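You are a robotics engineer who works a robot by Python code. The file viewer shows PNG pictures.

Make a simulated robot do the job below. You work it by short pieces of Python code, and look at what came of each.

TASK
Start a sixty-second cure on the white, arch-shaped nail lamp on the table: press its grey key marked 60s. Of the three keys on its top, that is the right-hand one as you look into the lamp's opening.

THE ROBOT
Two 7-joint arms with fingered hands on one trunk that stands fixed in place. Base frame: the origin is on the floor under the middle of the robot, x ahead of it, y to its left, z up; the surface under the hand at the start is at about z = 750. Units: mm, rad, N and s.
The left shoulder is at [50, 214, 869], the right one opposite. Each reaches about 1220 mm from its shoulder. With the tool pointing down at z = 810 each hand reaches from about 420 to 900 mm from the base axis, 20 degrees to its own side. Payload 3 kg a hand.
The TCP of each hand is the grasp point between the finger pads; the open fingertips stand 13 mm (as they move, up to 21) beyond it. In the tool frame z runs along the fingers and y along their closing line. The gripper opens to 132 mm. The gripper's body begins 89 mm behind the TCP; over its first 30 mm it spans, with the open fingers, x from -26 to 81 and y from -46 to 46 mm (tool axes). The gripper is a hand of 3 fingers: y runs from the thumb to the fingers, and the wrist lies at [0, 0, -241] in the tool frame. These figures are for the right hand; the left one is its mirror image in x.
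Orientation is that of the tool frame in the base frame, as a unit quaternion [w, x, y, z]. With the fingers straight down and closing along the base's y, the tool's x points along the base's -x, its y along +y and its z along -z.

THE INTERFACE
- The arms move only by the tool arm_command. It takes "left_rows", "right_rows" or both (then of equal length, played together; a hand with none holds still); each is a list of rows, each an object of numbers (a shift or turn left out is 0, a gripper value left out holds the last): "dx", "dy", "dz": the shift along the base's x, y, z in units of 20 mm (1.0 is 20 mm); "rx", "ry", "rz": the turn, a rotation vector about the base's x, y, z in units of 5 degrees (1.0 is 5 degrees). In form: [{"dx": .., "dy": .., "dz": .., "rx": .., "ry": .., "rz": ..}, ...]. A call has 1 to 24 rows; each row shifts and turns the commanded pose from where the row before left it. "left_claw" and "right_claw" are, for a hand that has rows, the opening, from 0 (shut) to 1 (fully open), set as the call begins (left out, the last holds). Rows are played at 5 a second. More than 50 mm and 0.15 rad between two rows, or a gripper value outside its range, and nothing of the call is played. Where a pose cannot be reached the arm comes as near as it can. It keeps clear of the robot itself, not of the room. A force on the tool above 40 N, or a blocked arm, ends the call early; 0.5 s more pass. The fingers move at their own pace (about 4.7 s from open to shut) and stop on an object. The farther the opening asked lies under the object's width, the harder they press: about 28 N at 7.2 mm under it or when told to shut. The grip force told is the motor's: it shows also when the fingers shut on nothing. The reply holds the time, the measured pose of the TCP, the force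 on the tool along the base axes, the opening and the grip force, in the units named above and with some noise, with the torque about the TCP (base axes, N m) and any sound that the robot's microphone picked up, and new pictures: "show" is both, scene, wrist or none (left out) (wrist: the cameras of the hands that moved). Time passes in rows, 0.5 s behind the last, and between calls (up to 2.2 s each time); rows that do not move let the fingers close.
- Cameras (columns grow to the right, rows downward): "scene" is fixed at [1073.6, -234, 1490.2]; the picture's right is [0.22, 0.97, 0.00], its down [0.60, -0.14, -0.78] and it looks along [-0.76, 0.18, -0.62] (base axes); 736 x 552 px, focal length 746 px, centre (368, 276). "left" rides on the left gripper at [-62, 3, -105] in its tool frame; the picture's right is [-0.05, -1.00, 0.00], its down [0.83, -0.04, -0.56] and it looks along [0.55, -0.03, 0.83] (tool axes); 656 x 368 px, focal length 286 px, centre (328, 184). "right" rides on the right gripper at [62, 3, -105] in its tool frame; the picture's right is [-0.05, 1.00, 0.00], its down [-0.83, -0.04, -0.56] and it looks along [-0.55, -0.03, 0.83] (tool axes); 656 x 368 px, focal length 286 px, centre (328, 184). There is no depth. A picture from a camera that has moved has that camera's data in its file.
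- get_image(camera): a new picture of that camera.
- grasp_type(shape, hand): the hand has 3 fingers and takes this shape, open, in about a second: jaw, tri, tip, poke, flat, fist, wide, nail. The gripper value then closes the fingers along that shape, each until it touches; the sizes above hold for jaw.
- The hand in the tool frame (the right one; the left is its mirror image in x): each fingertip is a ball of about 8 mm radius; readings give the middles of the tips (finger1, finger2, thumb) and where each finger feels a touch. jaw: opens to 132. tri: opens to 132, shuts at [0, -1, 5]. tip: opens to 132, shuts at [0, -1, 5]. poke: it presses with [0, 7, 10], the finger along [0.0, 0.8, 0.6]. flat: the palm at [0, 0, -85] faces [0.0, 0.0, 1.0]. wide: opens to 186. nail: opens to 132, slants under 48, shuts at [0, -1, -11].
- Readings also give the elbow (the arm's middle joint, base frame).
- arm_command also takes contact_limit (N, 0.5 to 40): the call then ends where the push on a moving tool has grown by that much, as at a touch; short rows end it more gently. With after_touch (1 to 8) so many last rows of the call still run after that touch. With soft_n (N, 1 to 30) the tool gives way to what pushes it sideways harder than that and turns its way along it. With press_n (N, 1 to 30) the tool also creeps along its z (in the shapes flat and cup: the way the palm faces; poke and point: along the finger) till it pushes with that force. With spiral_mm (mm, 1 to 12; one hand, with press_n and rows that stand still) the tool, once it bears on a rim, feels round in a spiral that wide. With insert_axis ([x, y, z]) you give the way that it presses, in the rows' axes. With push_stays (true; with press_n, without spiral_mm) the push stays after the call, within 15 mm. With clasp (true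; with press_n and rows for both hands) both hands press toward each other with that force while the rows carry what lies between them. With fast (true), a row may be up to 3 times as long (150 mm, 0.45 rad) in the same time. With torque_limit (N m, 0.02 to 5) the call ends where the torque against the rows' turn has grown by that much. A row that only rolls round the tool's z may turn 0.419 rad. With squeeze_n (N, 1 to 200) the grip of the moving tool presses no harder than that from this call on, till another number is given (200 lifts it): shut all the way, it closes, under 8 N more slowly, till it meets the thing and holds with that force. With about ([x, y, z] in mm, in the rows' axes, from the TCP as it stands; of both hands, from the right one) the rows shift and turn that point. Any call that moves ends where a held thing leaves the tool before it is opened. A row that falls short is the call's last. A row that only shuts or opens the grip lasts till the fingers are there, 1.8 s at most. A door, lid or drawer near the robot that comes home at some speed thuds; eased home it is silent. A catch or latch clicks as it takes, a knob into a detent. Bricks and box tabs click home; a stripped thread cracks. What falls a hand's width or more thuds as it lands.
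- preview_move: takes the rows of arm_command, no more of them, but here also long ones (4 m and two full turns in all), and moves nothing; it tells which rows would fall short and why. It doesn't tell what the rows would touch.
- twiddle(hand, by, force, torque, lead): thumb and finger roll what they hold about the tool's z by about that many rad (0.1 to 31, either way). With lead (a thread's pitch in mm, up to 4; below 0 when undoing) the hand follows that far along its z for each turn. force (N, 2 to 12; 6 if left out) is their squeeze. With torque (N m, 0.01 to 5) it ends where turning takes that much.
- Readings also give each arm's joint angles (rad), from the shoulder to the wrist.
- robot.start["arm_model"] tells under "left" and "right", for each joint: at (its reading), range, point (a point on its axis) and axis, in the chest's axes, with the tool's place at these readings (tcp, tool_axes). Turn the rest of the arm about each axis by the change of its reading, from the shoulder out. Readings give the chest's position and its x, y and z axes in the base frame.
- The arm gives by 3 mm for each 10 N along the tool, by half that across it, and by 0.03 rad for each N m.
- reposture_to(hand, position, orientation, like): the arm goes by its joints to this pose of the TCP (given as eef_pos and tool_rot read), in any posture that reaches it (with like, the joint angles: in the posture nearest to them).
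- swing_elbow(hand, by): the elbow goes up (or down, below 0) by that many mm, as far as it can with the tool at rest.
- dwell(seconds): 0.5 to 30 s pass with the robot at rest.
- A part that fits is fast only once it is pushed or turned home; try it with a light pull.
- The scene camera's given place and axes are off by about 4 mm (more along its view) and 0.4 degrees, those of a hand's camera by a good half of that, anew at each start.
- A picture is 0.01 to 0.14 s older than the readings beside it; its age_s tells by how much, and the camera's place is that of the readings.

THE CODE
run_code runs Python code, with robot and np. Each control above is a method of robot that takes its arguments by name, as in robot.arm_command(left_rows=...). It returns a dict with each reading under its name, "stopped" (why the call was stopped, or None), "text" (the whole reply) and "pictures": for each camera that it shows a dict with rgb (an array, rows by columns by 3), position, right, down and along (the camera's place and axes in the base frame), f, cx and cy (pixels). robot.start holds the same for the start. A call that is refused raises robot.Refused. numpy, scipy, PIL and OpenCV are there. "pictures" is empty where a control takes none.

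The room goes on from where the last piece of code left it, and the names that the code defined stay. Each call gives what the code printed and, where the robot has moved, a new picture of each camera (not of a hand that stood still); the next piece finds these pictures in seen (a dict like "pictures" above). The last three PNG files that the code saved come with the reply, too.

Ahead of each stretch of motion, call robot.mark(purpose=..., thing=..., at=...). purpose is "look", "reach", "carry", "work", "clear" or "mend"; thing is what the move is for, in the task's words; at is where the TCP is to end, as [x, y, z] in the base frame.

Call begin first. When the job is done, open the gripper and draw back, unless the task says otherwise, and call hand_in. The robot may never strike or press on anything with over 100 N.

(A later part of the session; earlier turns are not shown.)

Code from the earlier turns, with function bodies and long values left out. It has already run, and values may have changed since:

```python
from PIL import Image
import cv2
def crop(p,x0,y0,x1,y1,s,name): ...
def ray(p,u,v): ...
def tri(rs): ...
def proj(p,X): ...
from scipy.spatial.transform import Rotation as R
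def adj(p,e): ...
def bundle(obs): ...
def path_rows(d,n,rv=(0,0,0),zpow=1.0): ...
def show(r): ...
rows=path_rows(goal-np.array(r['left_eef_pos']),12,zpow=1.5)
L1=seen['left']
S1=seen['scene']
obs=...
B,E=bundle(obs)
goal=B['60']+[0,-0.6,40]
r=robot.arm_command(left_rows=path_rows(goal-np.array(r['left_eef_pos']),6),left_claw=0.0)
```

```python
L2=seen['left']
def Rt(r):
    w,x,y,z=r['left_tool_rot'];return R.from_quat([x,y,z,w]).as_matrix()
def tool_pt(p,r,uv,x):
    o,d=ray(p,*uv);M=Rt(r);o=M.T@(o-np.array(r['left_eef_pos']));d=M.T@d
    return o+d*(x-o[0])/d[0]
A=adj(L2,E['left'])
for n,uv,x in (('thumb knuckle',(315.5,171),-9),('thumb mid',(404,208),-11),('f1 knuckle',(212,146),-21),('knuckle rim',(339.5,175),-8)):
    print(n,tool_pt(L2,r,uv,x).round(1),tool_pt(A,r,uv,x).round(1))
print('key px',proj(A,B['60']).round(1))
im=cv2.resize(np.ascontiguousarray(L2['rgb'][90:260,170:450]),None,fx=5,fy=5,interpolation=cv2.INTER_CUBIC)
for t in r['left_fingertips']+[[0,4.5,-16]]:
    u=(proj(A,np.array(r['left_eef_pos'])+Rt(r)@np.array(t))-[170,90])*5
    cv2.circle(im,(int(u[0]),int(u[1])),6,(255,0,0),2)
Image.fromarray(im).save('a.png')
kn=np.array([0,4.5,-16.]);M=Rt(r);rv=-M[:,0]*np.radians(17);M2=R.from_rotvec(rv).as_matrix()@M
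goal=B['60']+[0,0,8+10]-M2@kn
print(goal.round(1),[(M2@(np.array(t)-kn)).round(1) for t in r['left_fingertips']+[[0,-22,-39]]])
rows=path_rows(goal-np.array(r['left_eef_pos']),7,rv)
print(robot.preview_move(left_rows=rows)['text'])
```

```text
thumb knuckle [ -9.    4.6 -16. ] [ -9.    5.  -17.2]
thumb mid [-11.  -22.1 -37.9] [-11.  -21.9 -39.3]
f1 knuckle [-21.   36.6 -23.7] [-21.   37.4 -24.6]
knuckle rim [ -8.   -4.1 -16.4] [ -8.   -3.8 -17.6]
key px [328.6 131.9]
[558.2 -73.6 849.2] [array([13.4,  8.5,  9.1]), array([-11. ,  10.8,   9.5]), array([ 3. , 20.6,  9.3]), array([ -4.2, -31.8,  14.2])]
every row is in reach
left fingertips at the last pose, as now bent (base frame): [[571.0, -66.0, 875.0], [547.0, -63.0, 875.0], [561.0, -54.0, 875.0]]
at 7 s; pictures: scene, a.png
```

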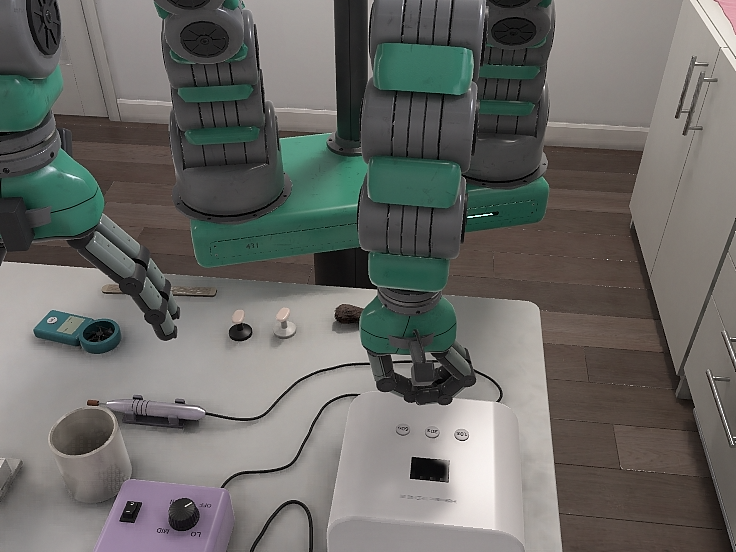

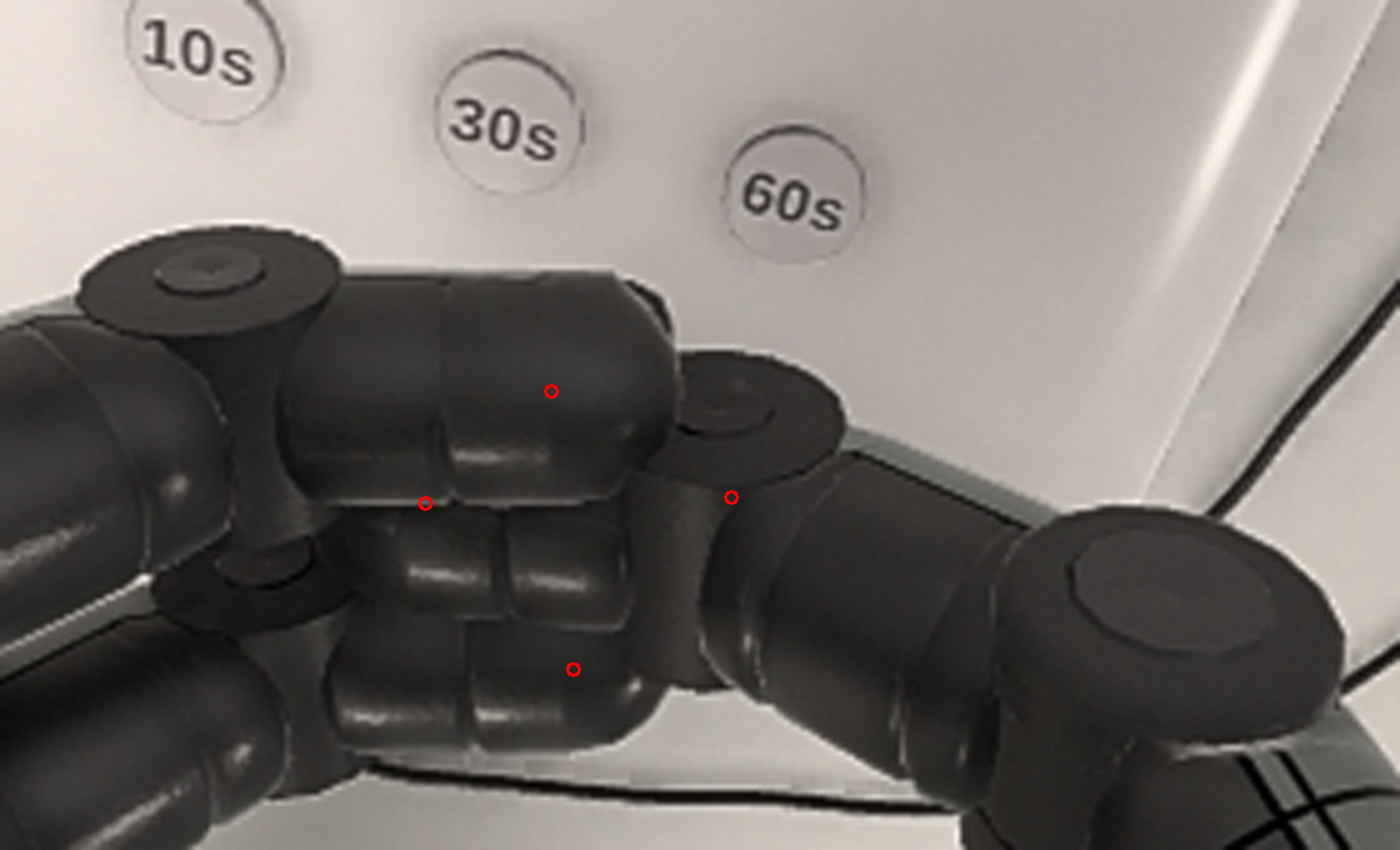

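```python
obs+=[('left',L2,k,uv) for k,uv in {'60':(170+795/5,90+197/5),'30':(170+508/5,90+125/5)}.items()]
B,E=bundle(obs);print(B['60'].round(1))
rv=-M[:,0]*np.radians(19);M2=R.from_rotvec(rv).as_matrix()@M
goal=B['60']+[0.4,0,8+10]-M2@kn
robot.mark(purpose='reach',thing='the 60s key of the nail lamp',at=goal.round().tolist())
r=robot.arm_command(left_rows=path_rows(goal-np.array(r['left_eef_pos']),7,rv));show(r);print(goal)
```

```text
cost 16.771145346192604 sd [1.3 1.3 1.6]
[558.8 -73.8 846.9]
{'stopped': None, 'clock': 8.7, 'left_eef_pos': [558.2, -72.4, 848.1], 'left_tool_rot': [0.011, 0.065, 0.984, 0.164], 'left_wrist_force': [-0.4, -0.2, 0.7], 'left_wrist_torque': [-0.01, 0.0, 0.02], 'left_opening': 0.0, 'left_grasp_force': 0.1, 'left_shape': 'poke', 'left_fingertips': [[-12.2, 16.9, -21.7], [12.3, 16.1, -22.4], [-0.3, 27.1, -18.8]], 'left_joint angles': [-0.265, 0.246, -0.356, 0.3, 0.244, 0.428, 2.086], 'left_elbow': [359.7, -73.2, 1265.6], "left joints allow a turn about the tool's z of": [5.236, -0.873]}
[559.36495151 -72.8850873  848.26650409]
at 9 s; pictures: scene, left
```

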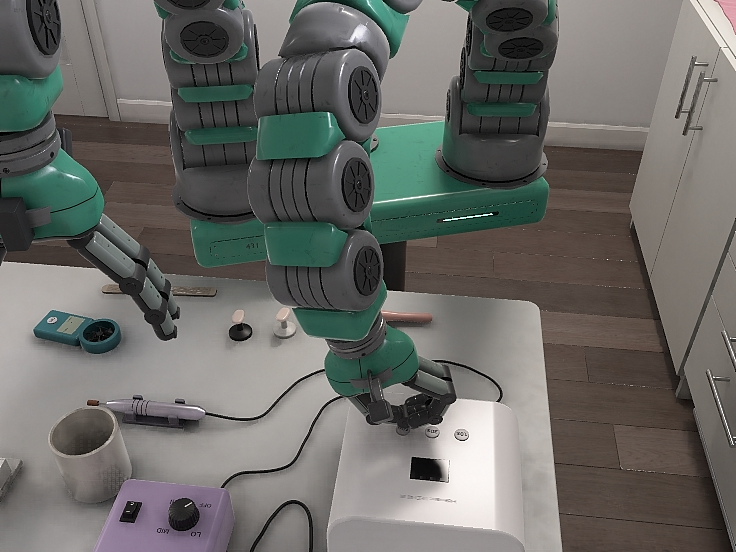

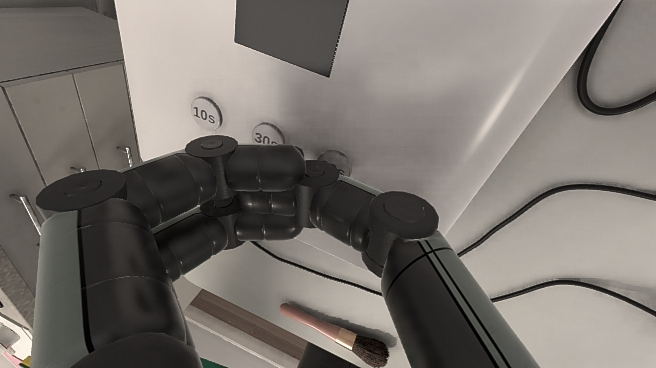

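```python
L3=seen['left'];S3=seen['scene']
K=np.array(r['left_eef_pos'])+Rt(r)@kn;print('knuckle',K.round(1),'key',B['60'].round(1))
def over(p,c,box,s,name):
    x0,y0,x1,y1=box;A=adj(p,E[c])
    im=cv2.resize(np.ascontiguousarray(p['rgb'][y0:y1,x0:x1]),None,fx=s,fy=s,interpolation=cv2.INTER_CUBIC)
    for X,col in ((K,(255,0,0)),(K-[0,0,8],(255,255,0)),(B['60'],(0,255,0)),(B['30'],(0,255,0)),(B['10'],(0,255,0))):
        u=(proj(A,X)-[x0,y0])*s;cv2.circle(im,(int(u[0]),int(u[1])),5,col,2)
    Image.fromarray(im).save(name)
over(L3,'left',(170,80,450,250),5,'a.png');over(S3,'scene',(360,380,480,460),10,'b.png')
```

```text
knuckle [558.1 -73.3 864.7] key [558.8 -73.8 846.9]
at 9 s; pictures: a.png, b.png
```

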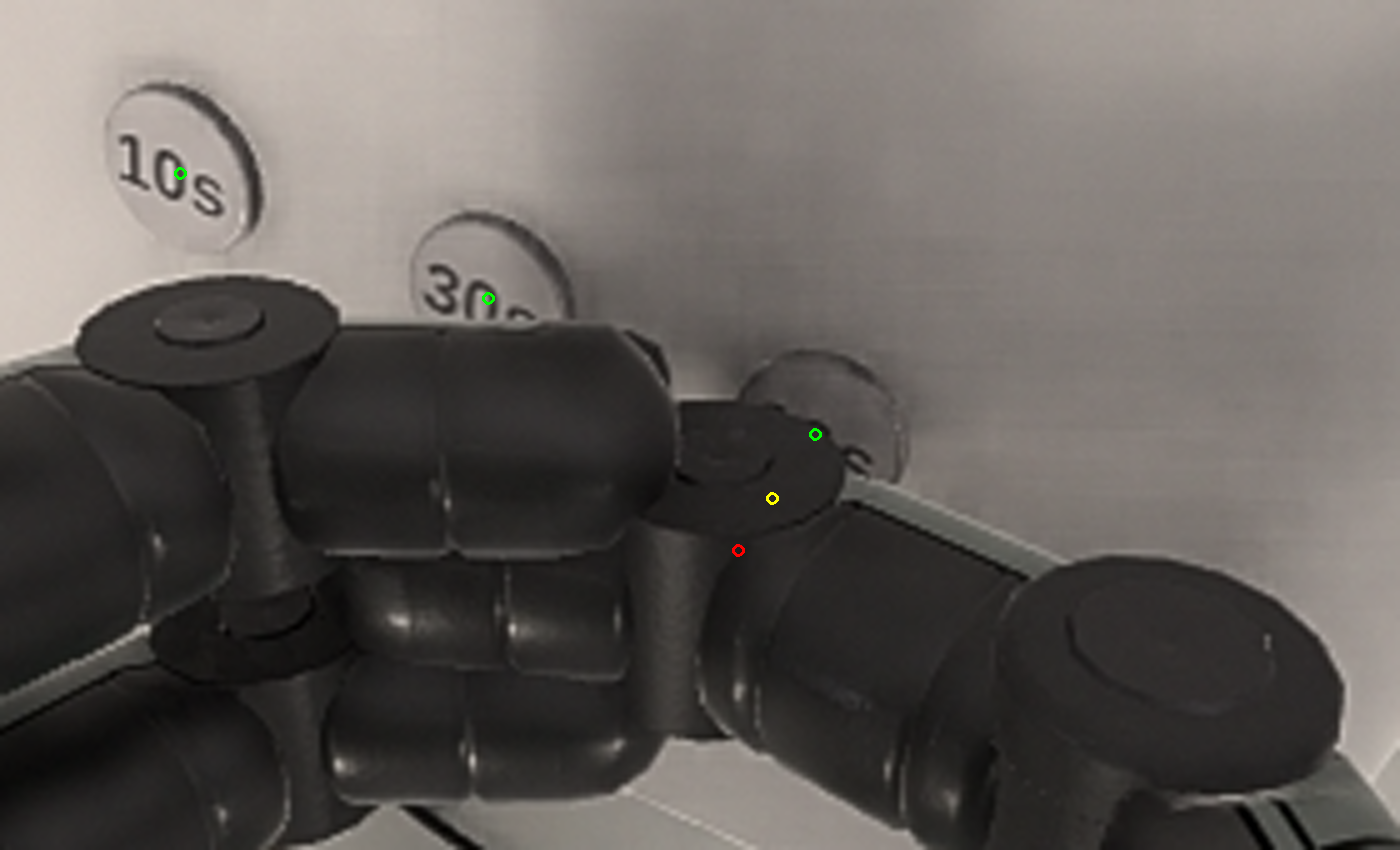

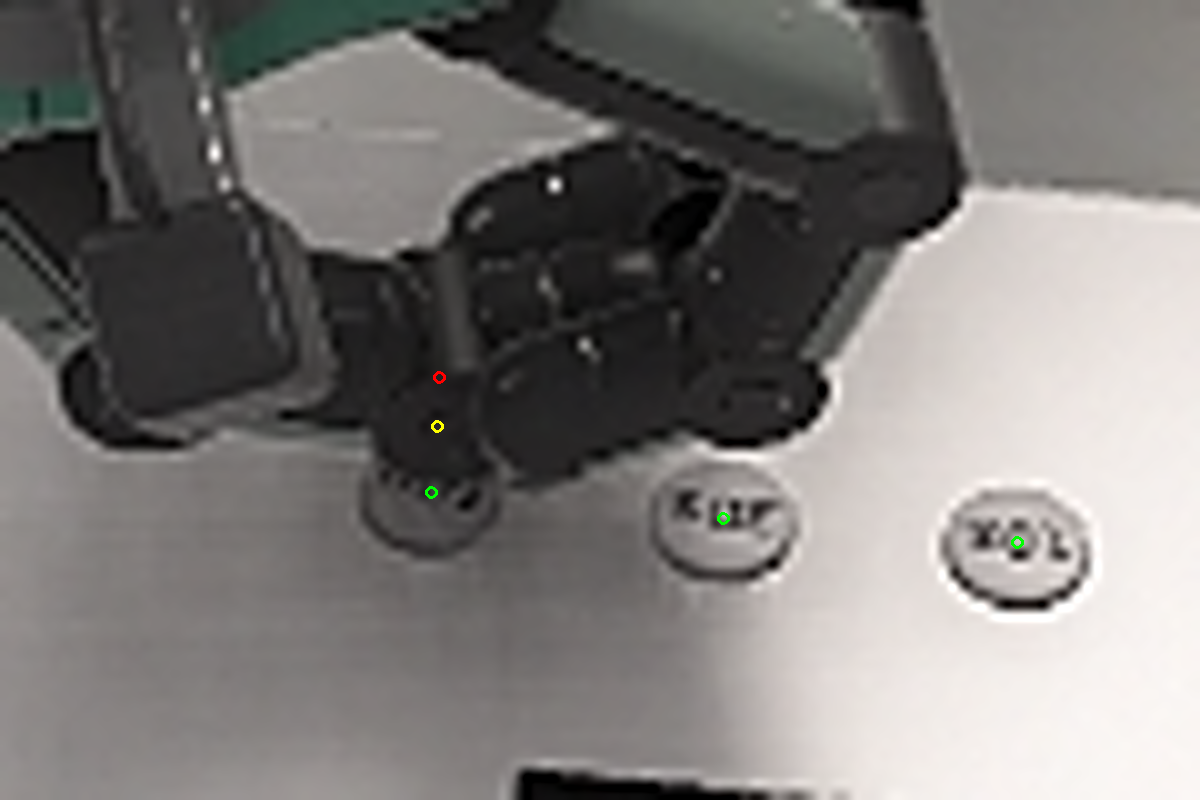

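```python
p0=np.array(r['left_eef_pos'])
robot.mark(purpose='work',thing='the 60s key of the nail lamp',at=(p0+[0,0,-13]).round().tolist())
rows=[{'dz':-3/20,'dy':-0.3/20}]*2+[{'dz':-1.3/20}]*9+[{'dz':8/20},{'dz':16/20},{'dz':16/20}]
r=robot.arm_command(left_rows=rows,contact_limit=6,after_touch=3);print(r['text'])
```

```text
clock: 12.4
left_eef_pos: [558.4, -73.7, 874.1]
left_tool_rot: [0.012, 0.065, 0.984, 0.163]
left_wrist_force: [-0.6, 0.9, 0.7]
left_wrist_torque: [0.0, 0.04, -0.01]
left_opening: 0.0
left_grasp_force: 0.1
left_shape: poke
left_fingertips: [[-12.6, 15.4, -20.7], [11.6, 15.0, -19.8], [-0.1, 25.2, -15.9]]
left_joint angles: [-0.262, 0.236, -0.349, 0.291, 0.243, 0.447, 2.073]
left_elbow: [357.1, -70.4, 1283.8]
right_eef_pos: [589.8, -361.1, 1091.9]
right_tool_rot: [0.001, 0.066, 0.998, 0.0]
right_wrist_force: [0.5, -0.4, 0.1]
right_wrist_torque: [0.04, 0.01, 0.01]
right_opening: 131.7
right_grasp_force: 0.0
right_shape: jaw
right_fingertips: [[12.2, 73.9, 4.4], [-11.6, 73.9, 4.8], [0.2, -74.6, 4.0]]
right_joint angles: [0.098, 0.141, 0.113, 0.272, -0.206, 0.539, -1.642]
right_elbow: [351.2, -312.1, 1426.2]
left joints allow a turn about the tool's z of: [5.236, -0.873]
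a touch in row 10; it went on from row 12
chest position: [0.8, -1.3, 952.6]
chest axes: [[1.0, 0.0, 0.0], [0.0, 1.0, 0.0], [0.0, 0.0, 1.0]]
heard: click
at 12 s; pictures: scene, left
```

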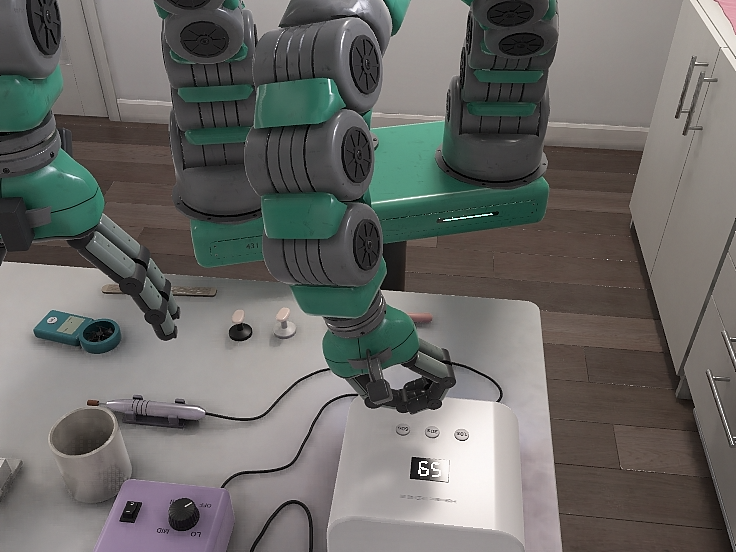

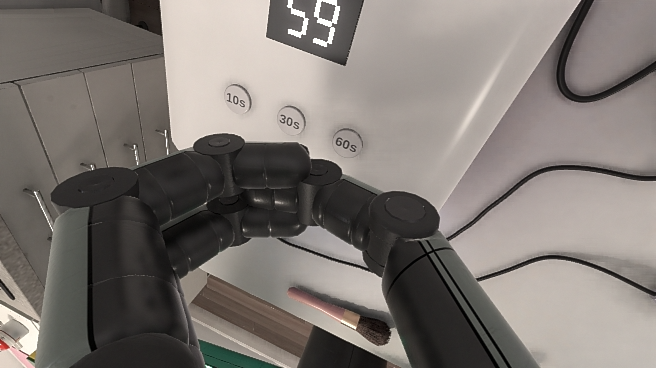

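```python
d=np.array([0,25,115.])
robot.mark(purpose='clear',thing='the nail lamp',at=(np.array(r['left_eef_pos'])+d).round().tolist())
r=robot.arm_command(left_rows=path_rows(d,8,-rv),left_claw=1.0);show(r)
r=robot.grasp_type(shape='jaw',hand='left');show(r)
```

```text
{'stopped': None, 'clock': 14.4, 'left_eef_pos': [558.2, -48.9, 989.6], 'left_tool_rot': [0.0, 0.066, 0.998, 0.001], 'left_wrist_force': [-0.1, -0.7, 0.1], 'left_wrist_torque': [0.0, -0.01, -0.01], 'left_opening': 0.0, 'left_grasp_force': 0.1, 'left_shape': 'poke', 'left_fingertips': [[-11.6, 17.1, -21.7], [12.8, 16.7, -22.3], [-0.5, 27.6, -18.8]], 'left_joint angles': [-0.278, 0.161, -0.168, 0.328, 0.3, 0.443, 1.801], 'left_elbow': [342.3, 33.2, 1379.5], "left joints allow a turn about the tool's z of": [5.061, -1.222]}
{'stopped': None, 'clock': 15.3, 'left_eef_pos': [558.3, -49.0, 989.6], 'left_tool_rot': [0.0, 0.066, 0.998, 0.001], 'left_wrist_force': [-0.4, 0.3, 0.3], 'left_wrist_torque': [0.02, 0.02, 0.02], 'left_opening': 130.5, 'left_grasp_force': 0.0, 'left_shape': 'jaw', 'left_fingertips': [[-12.3, 73.9, 4.3], [12.2, 73.2, 5.2], [0.0, -74.7, 5.1]], 'left_joint angles': [-0.278, 0.161, -0.168, 0.328, 0.3, 0.443, 1.803], 'left_elbow': [342.3, 33.2, 1379.5]}
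at 15 s; pictures: scene, left
```

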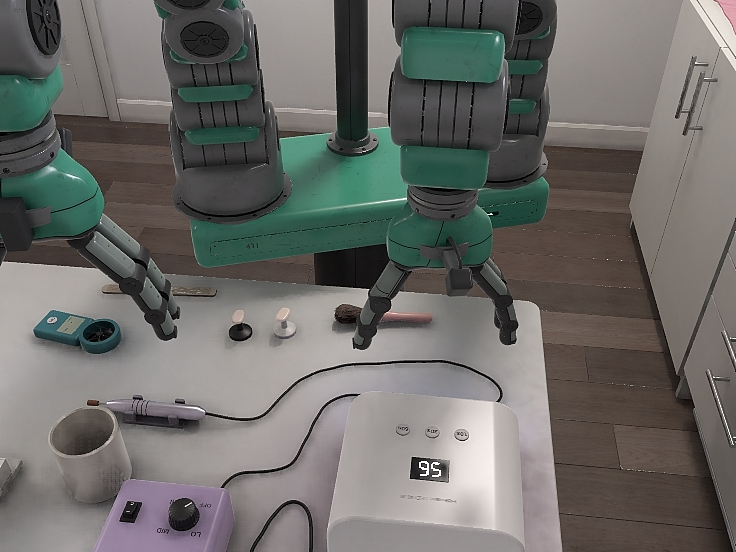

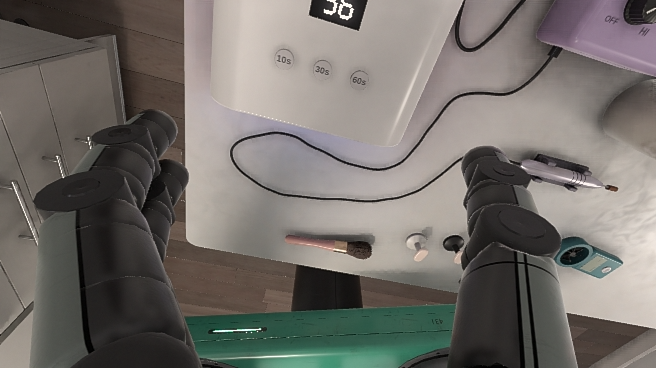

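Request:
hand_in()

```text
Handed in.
```

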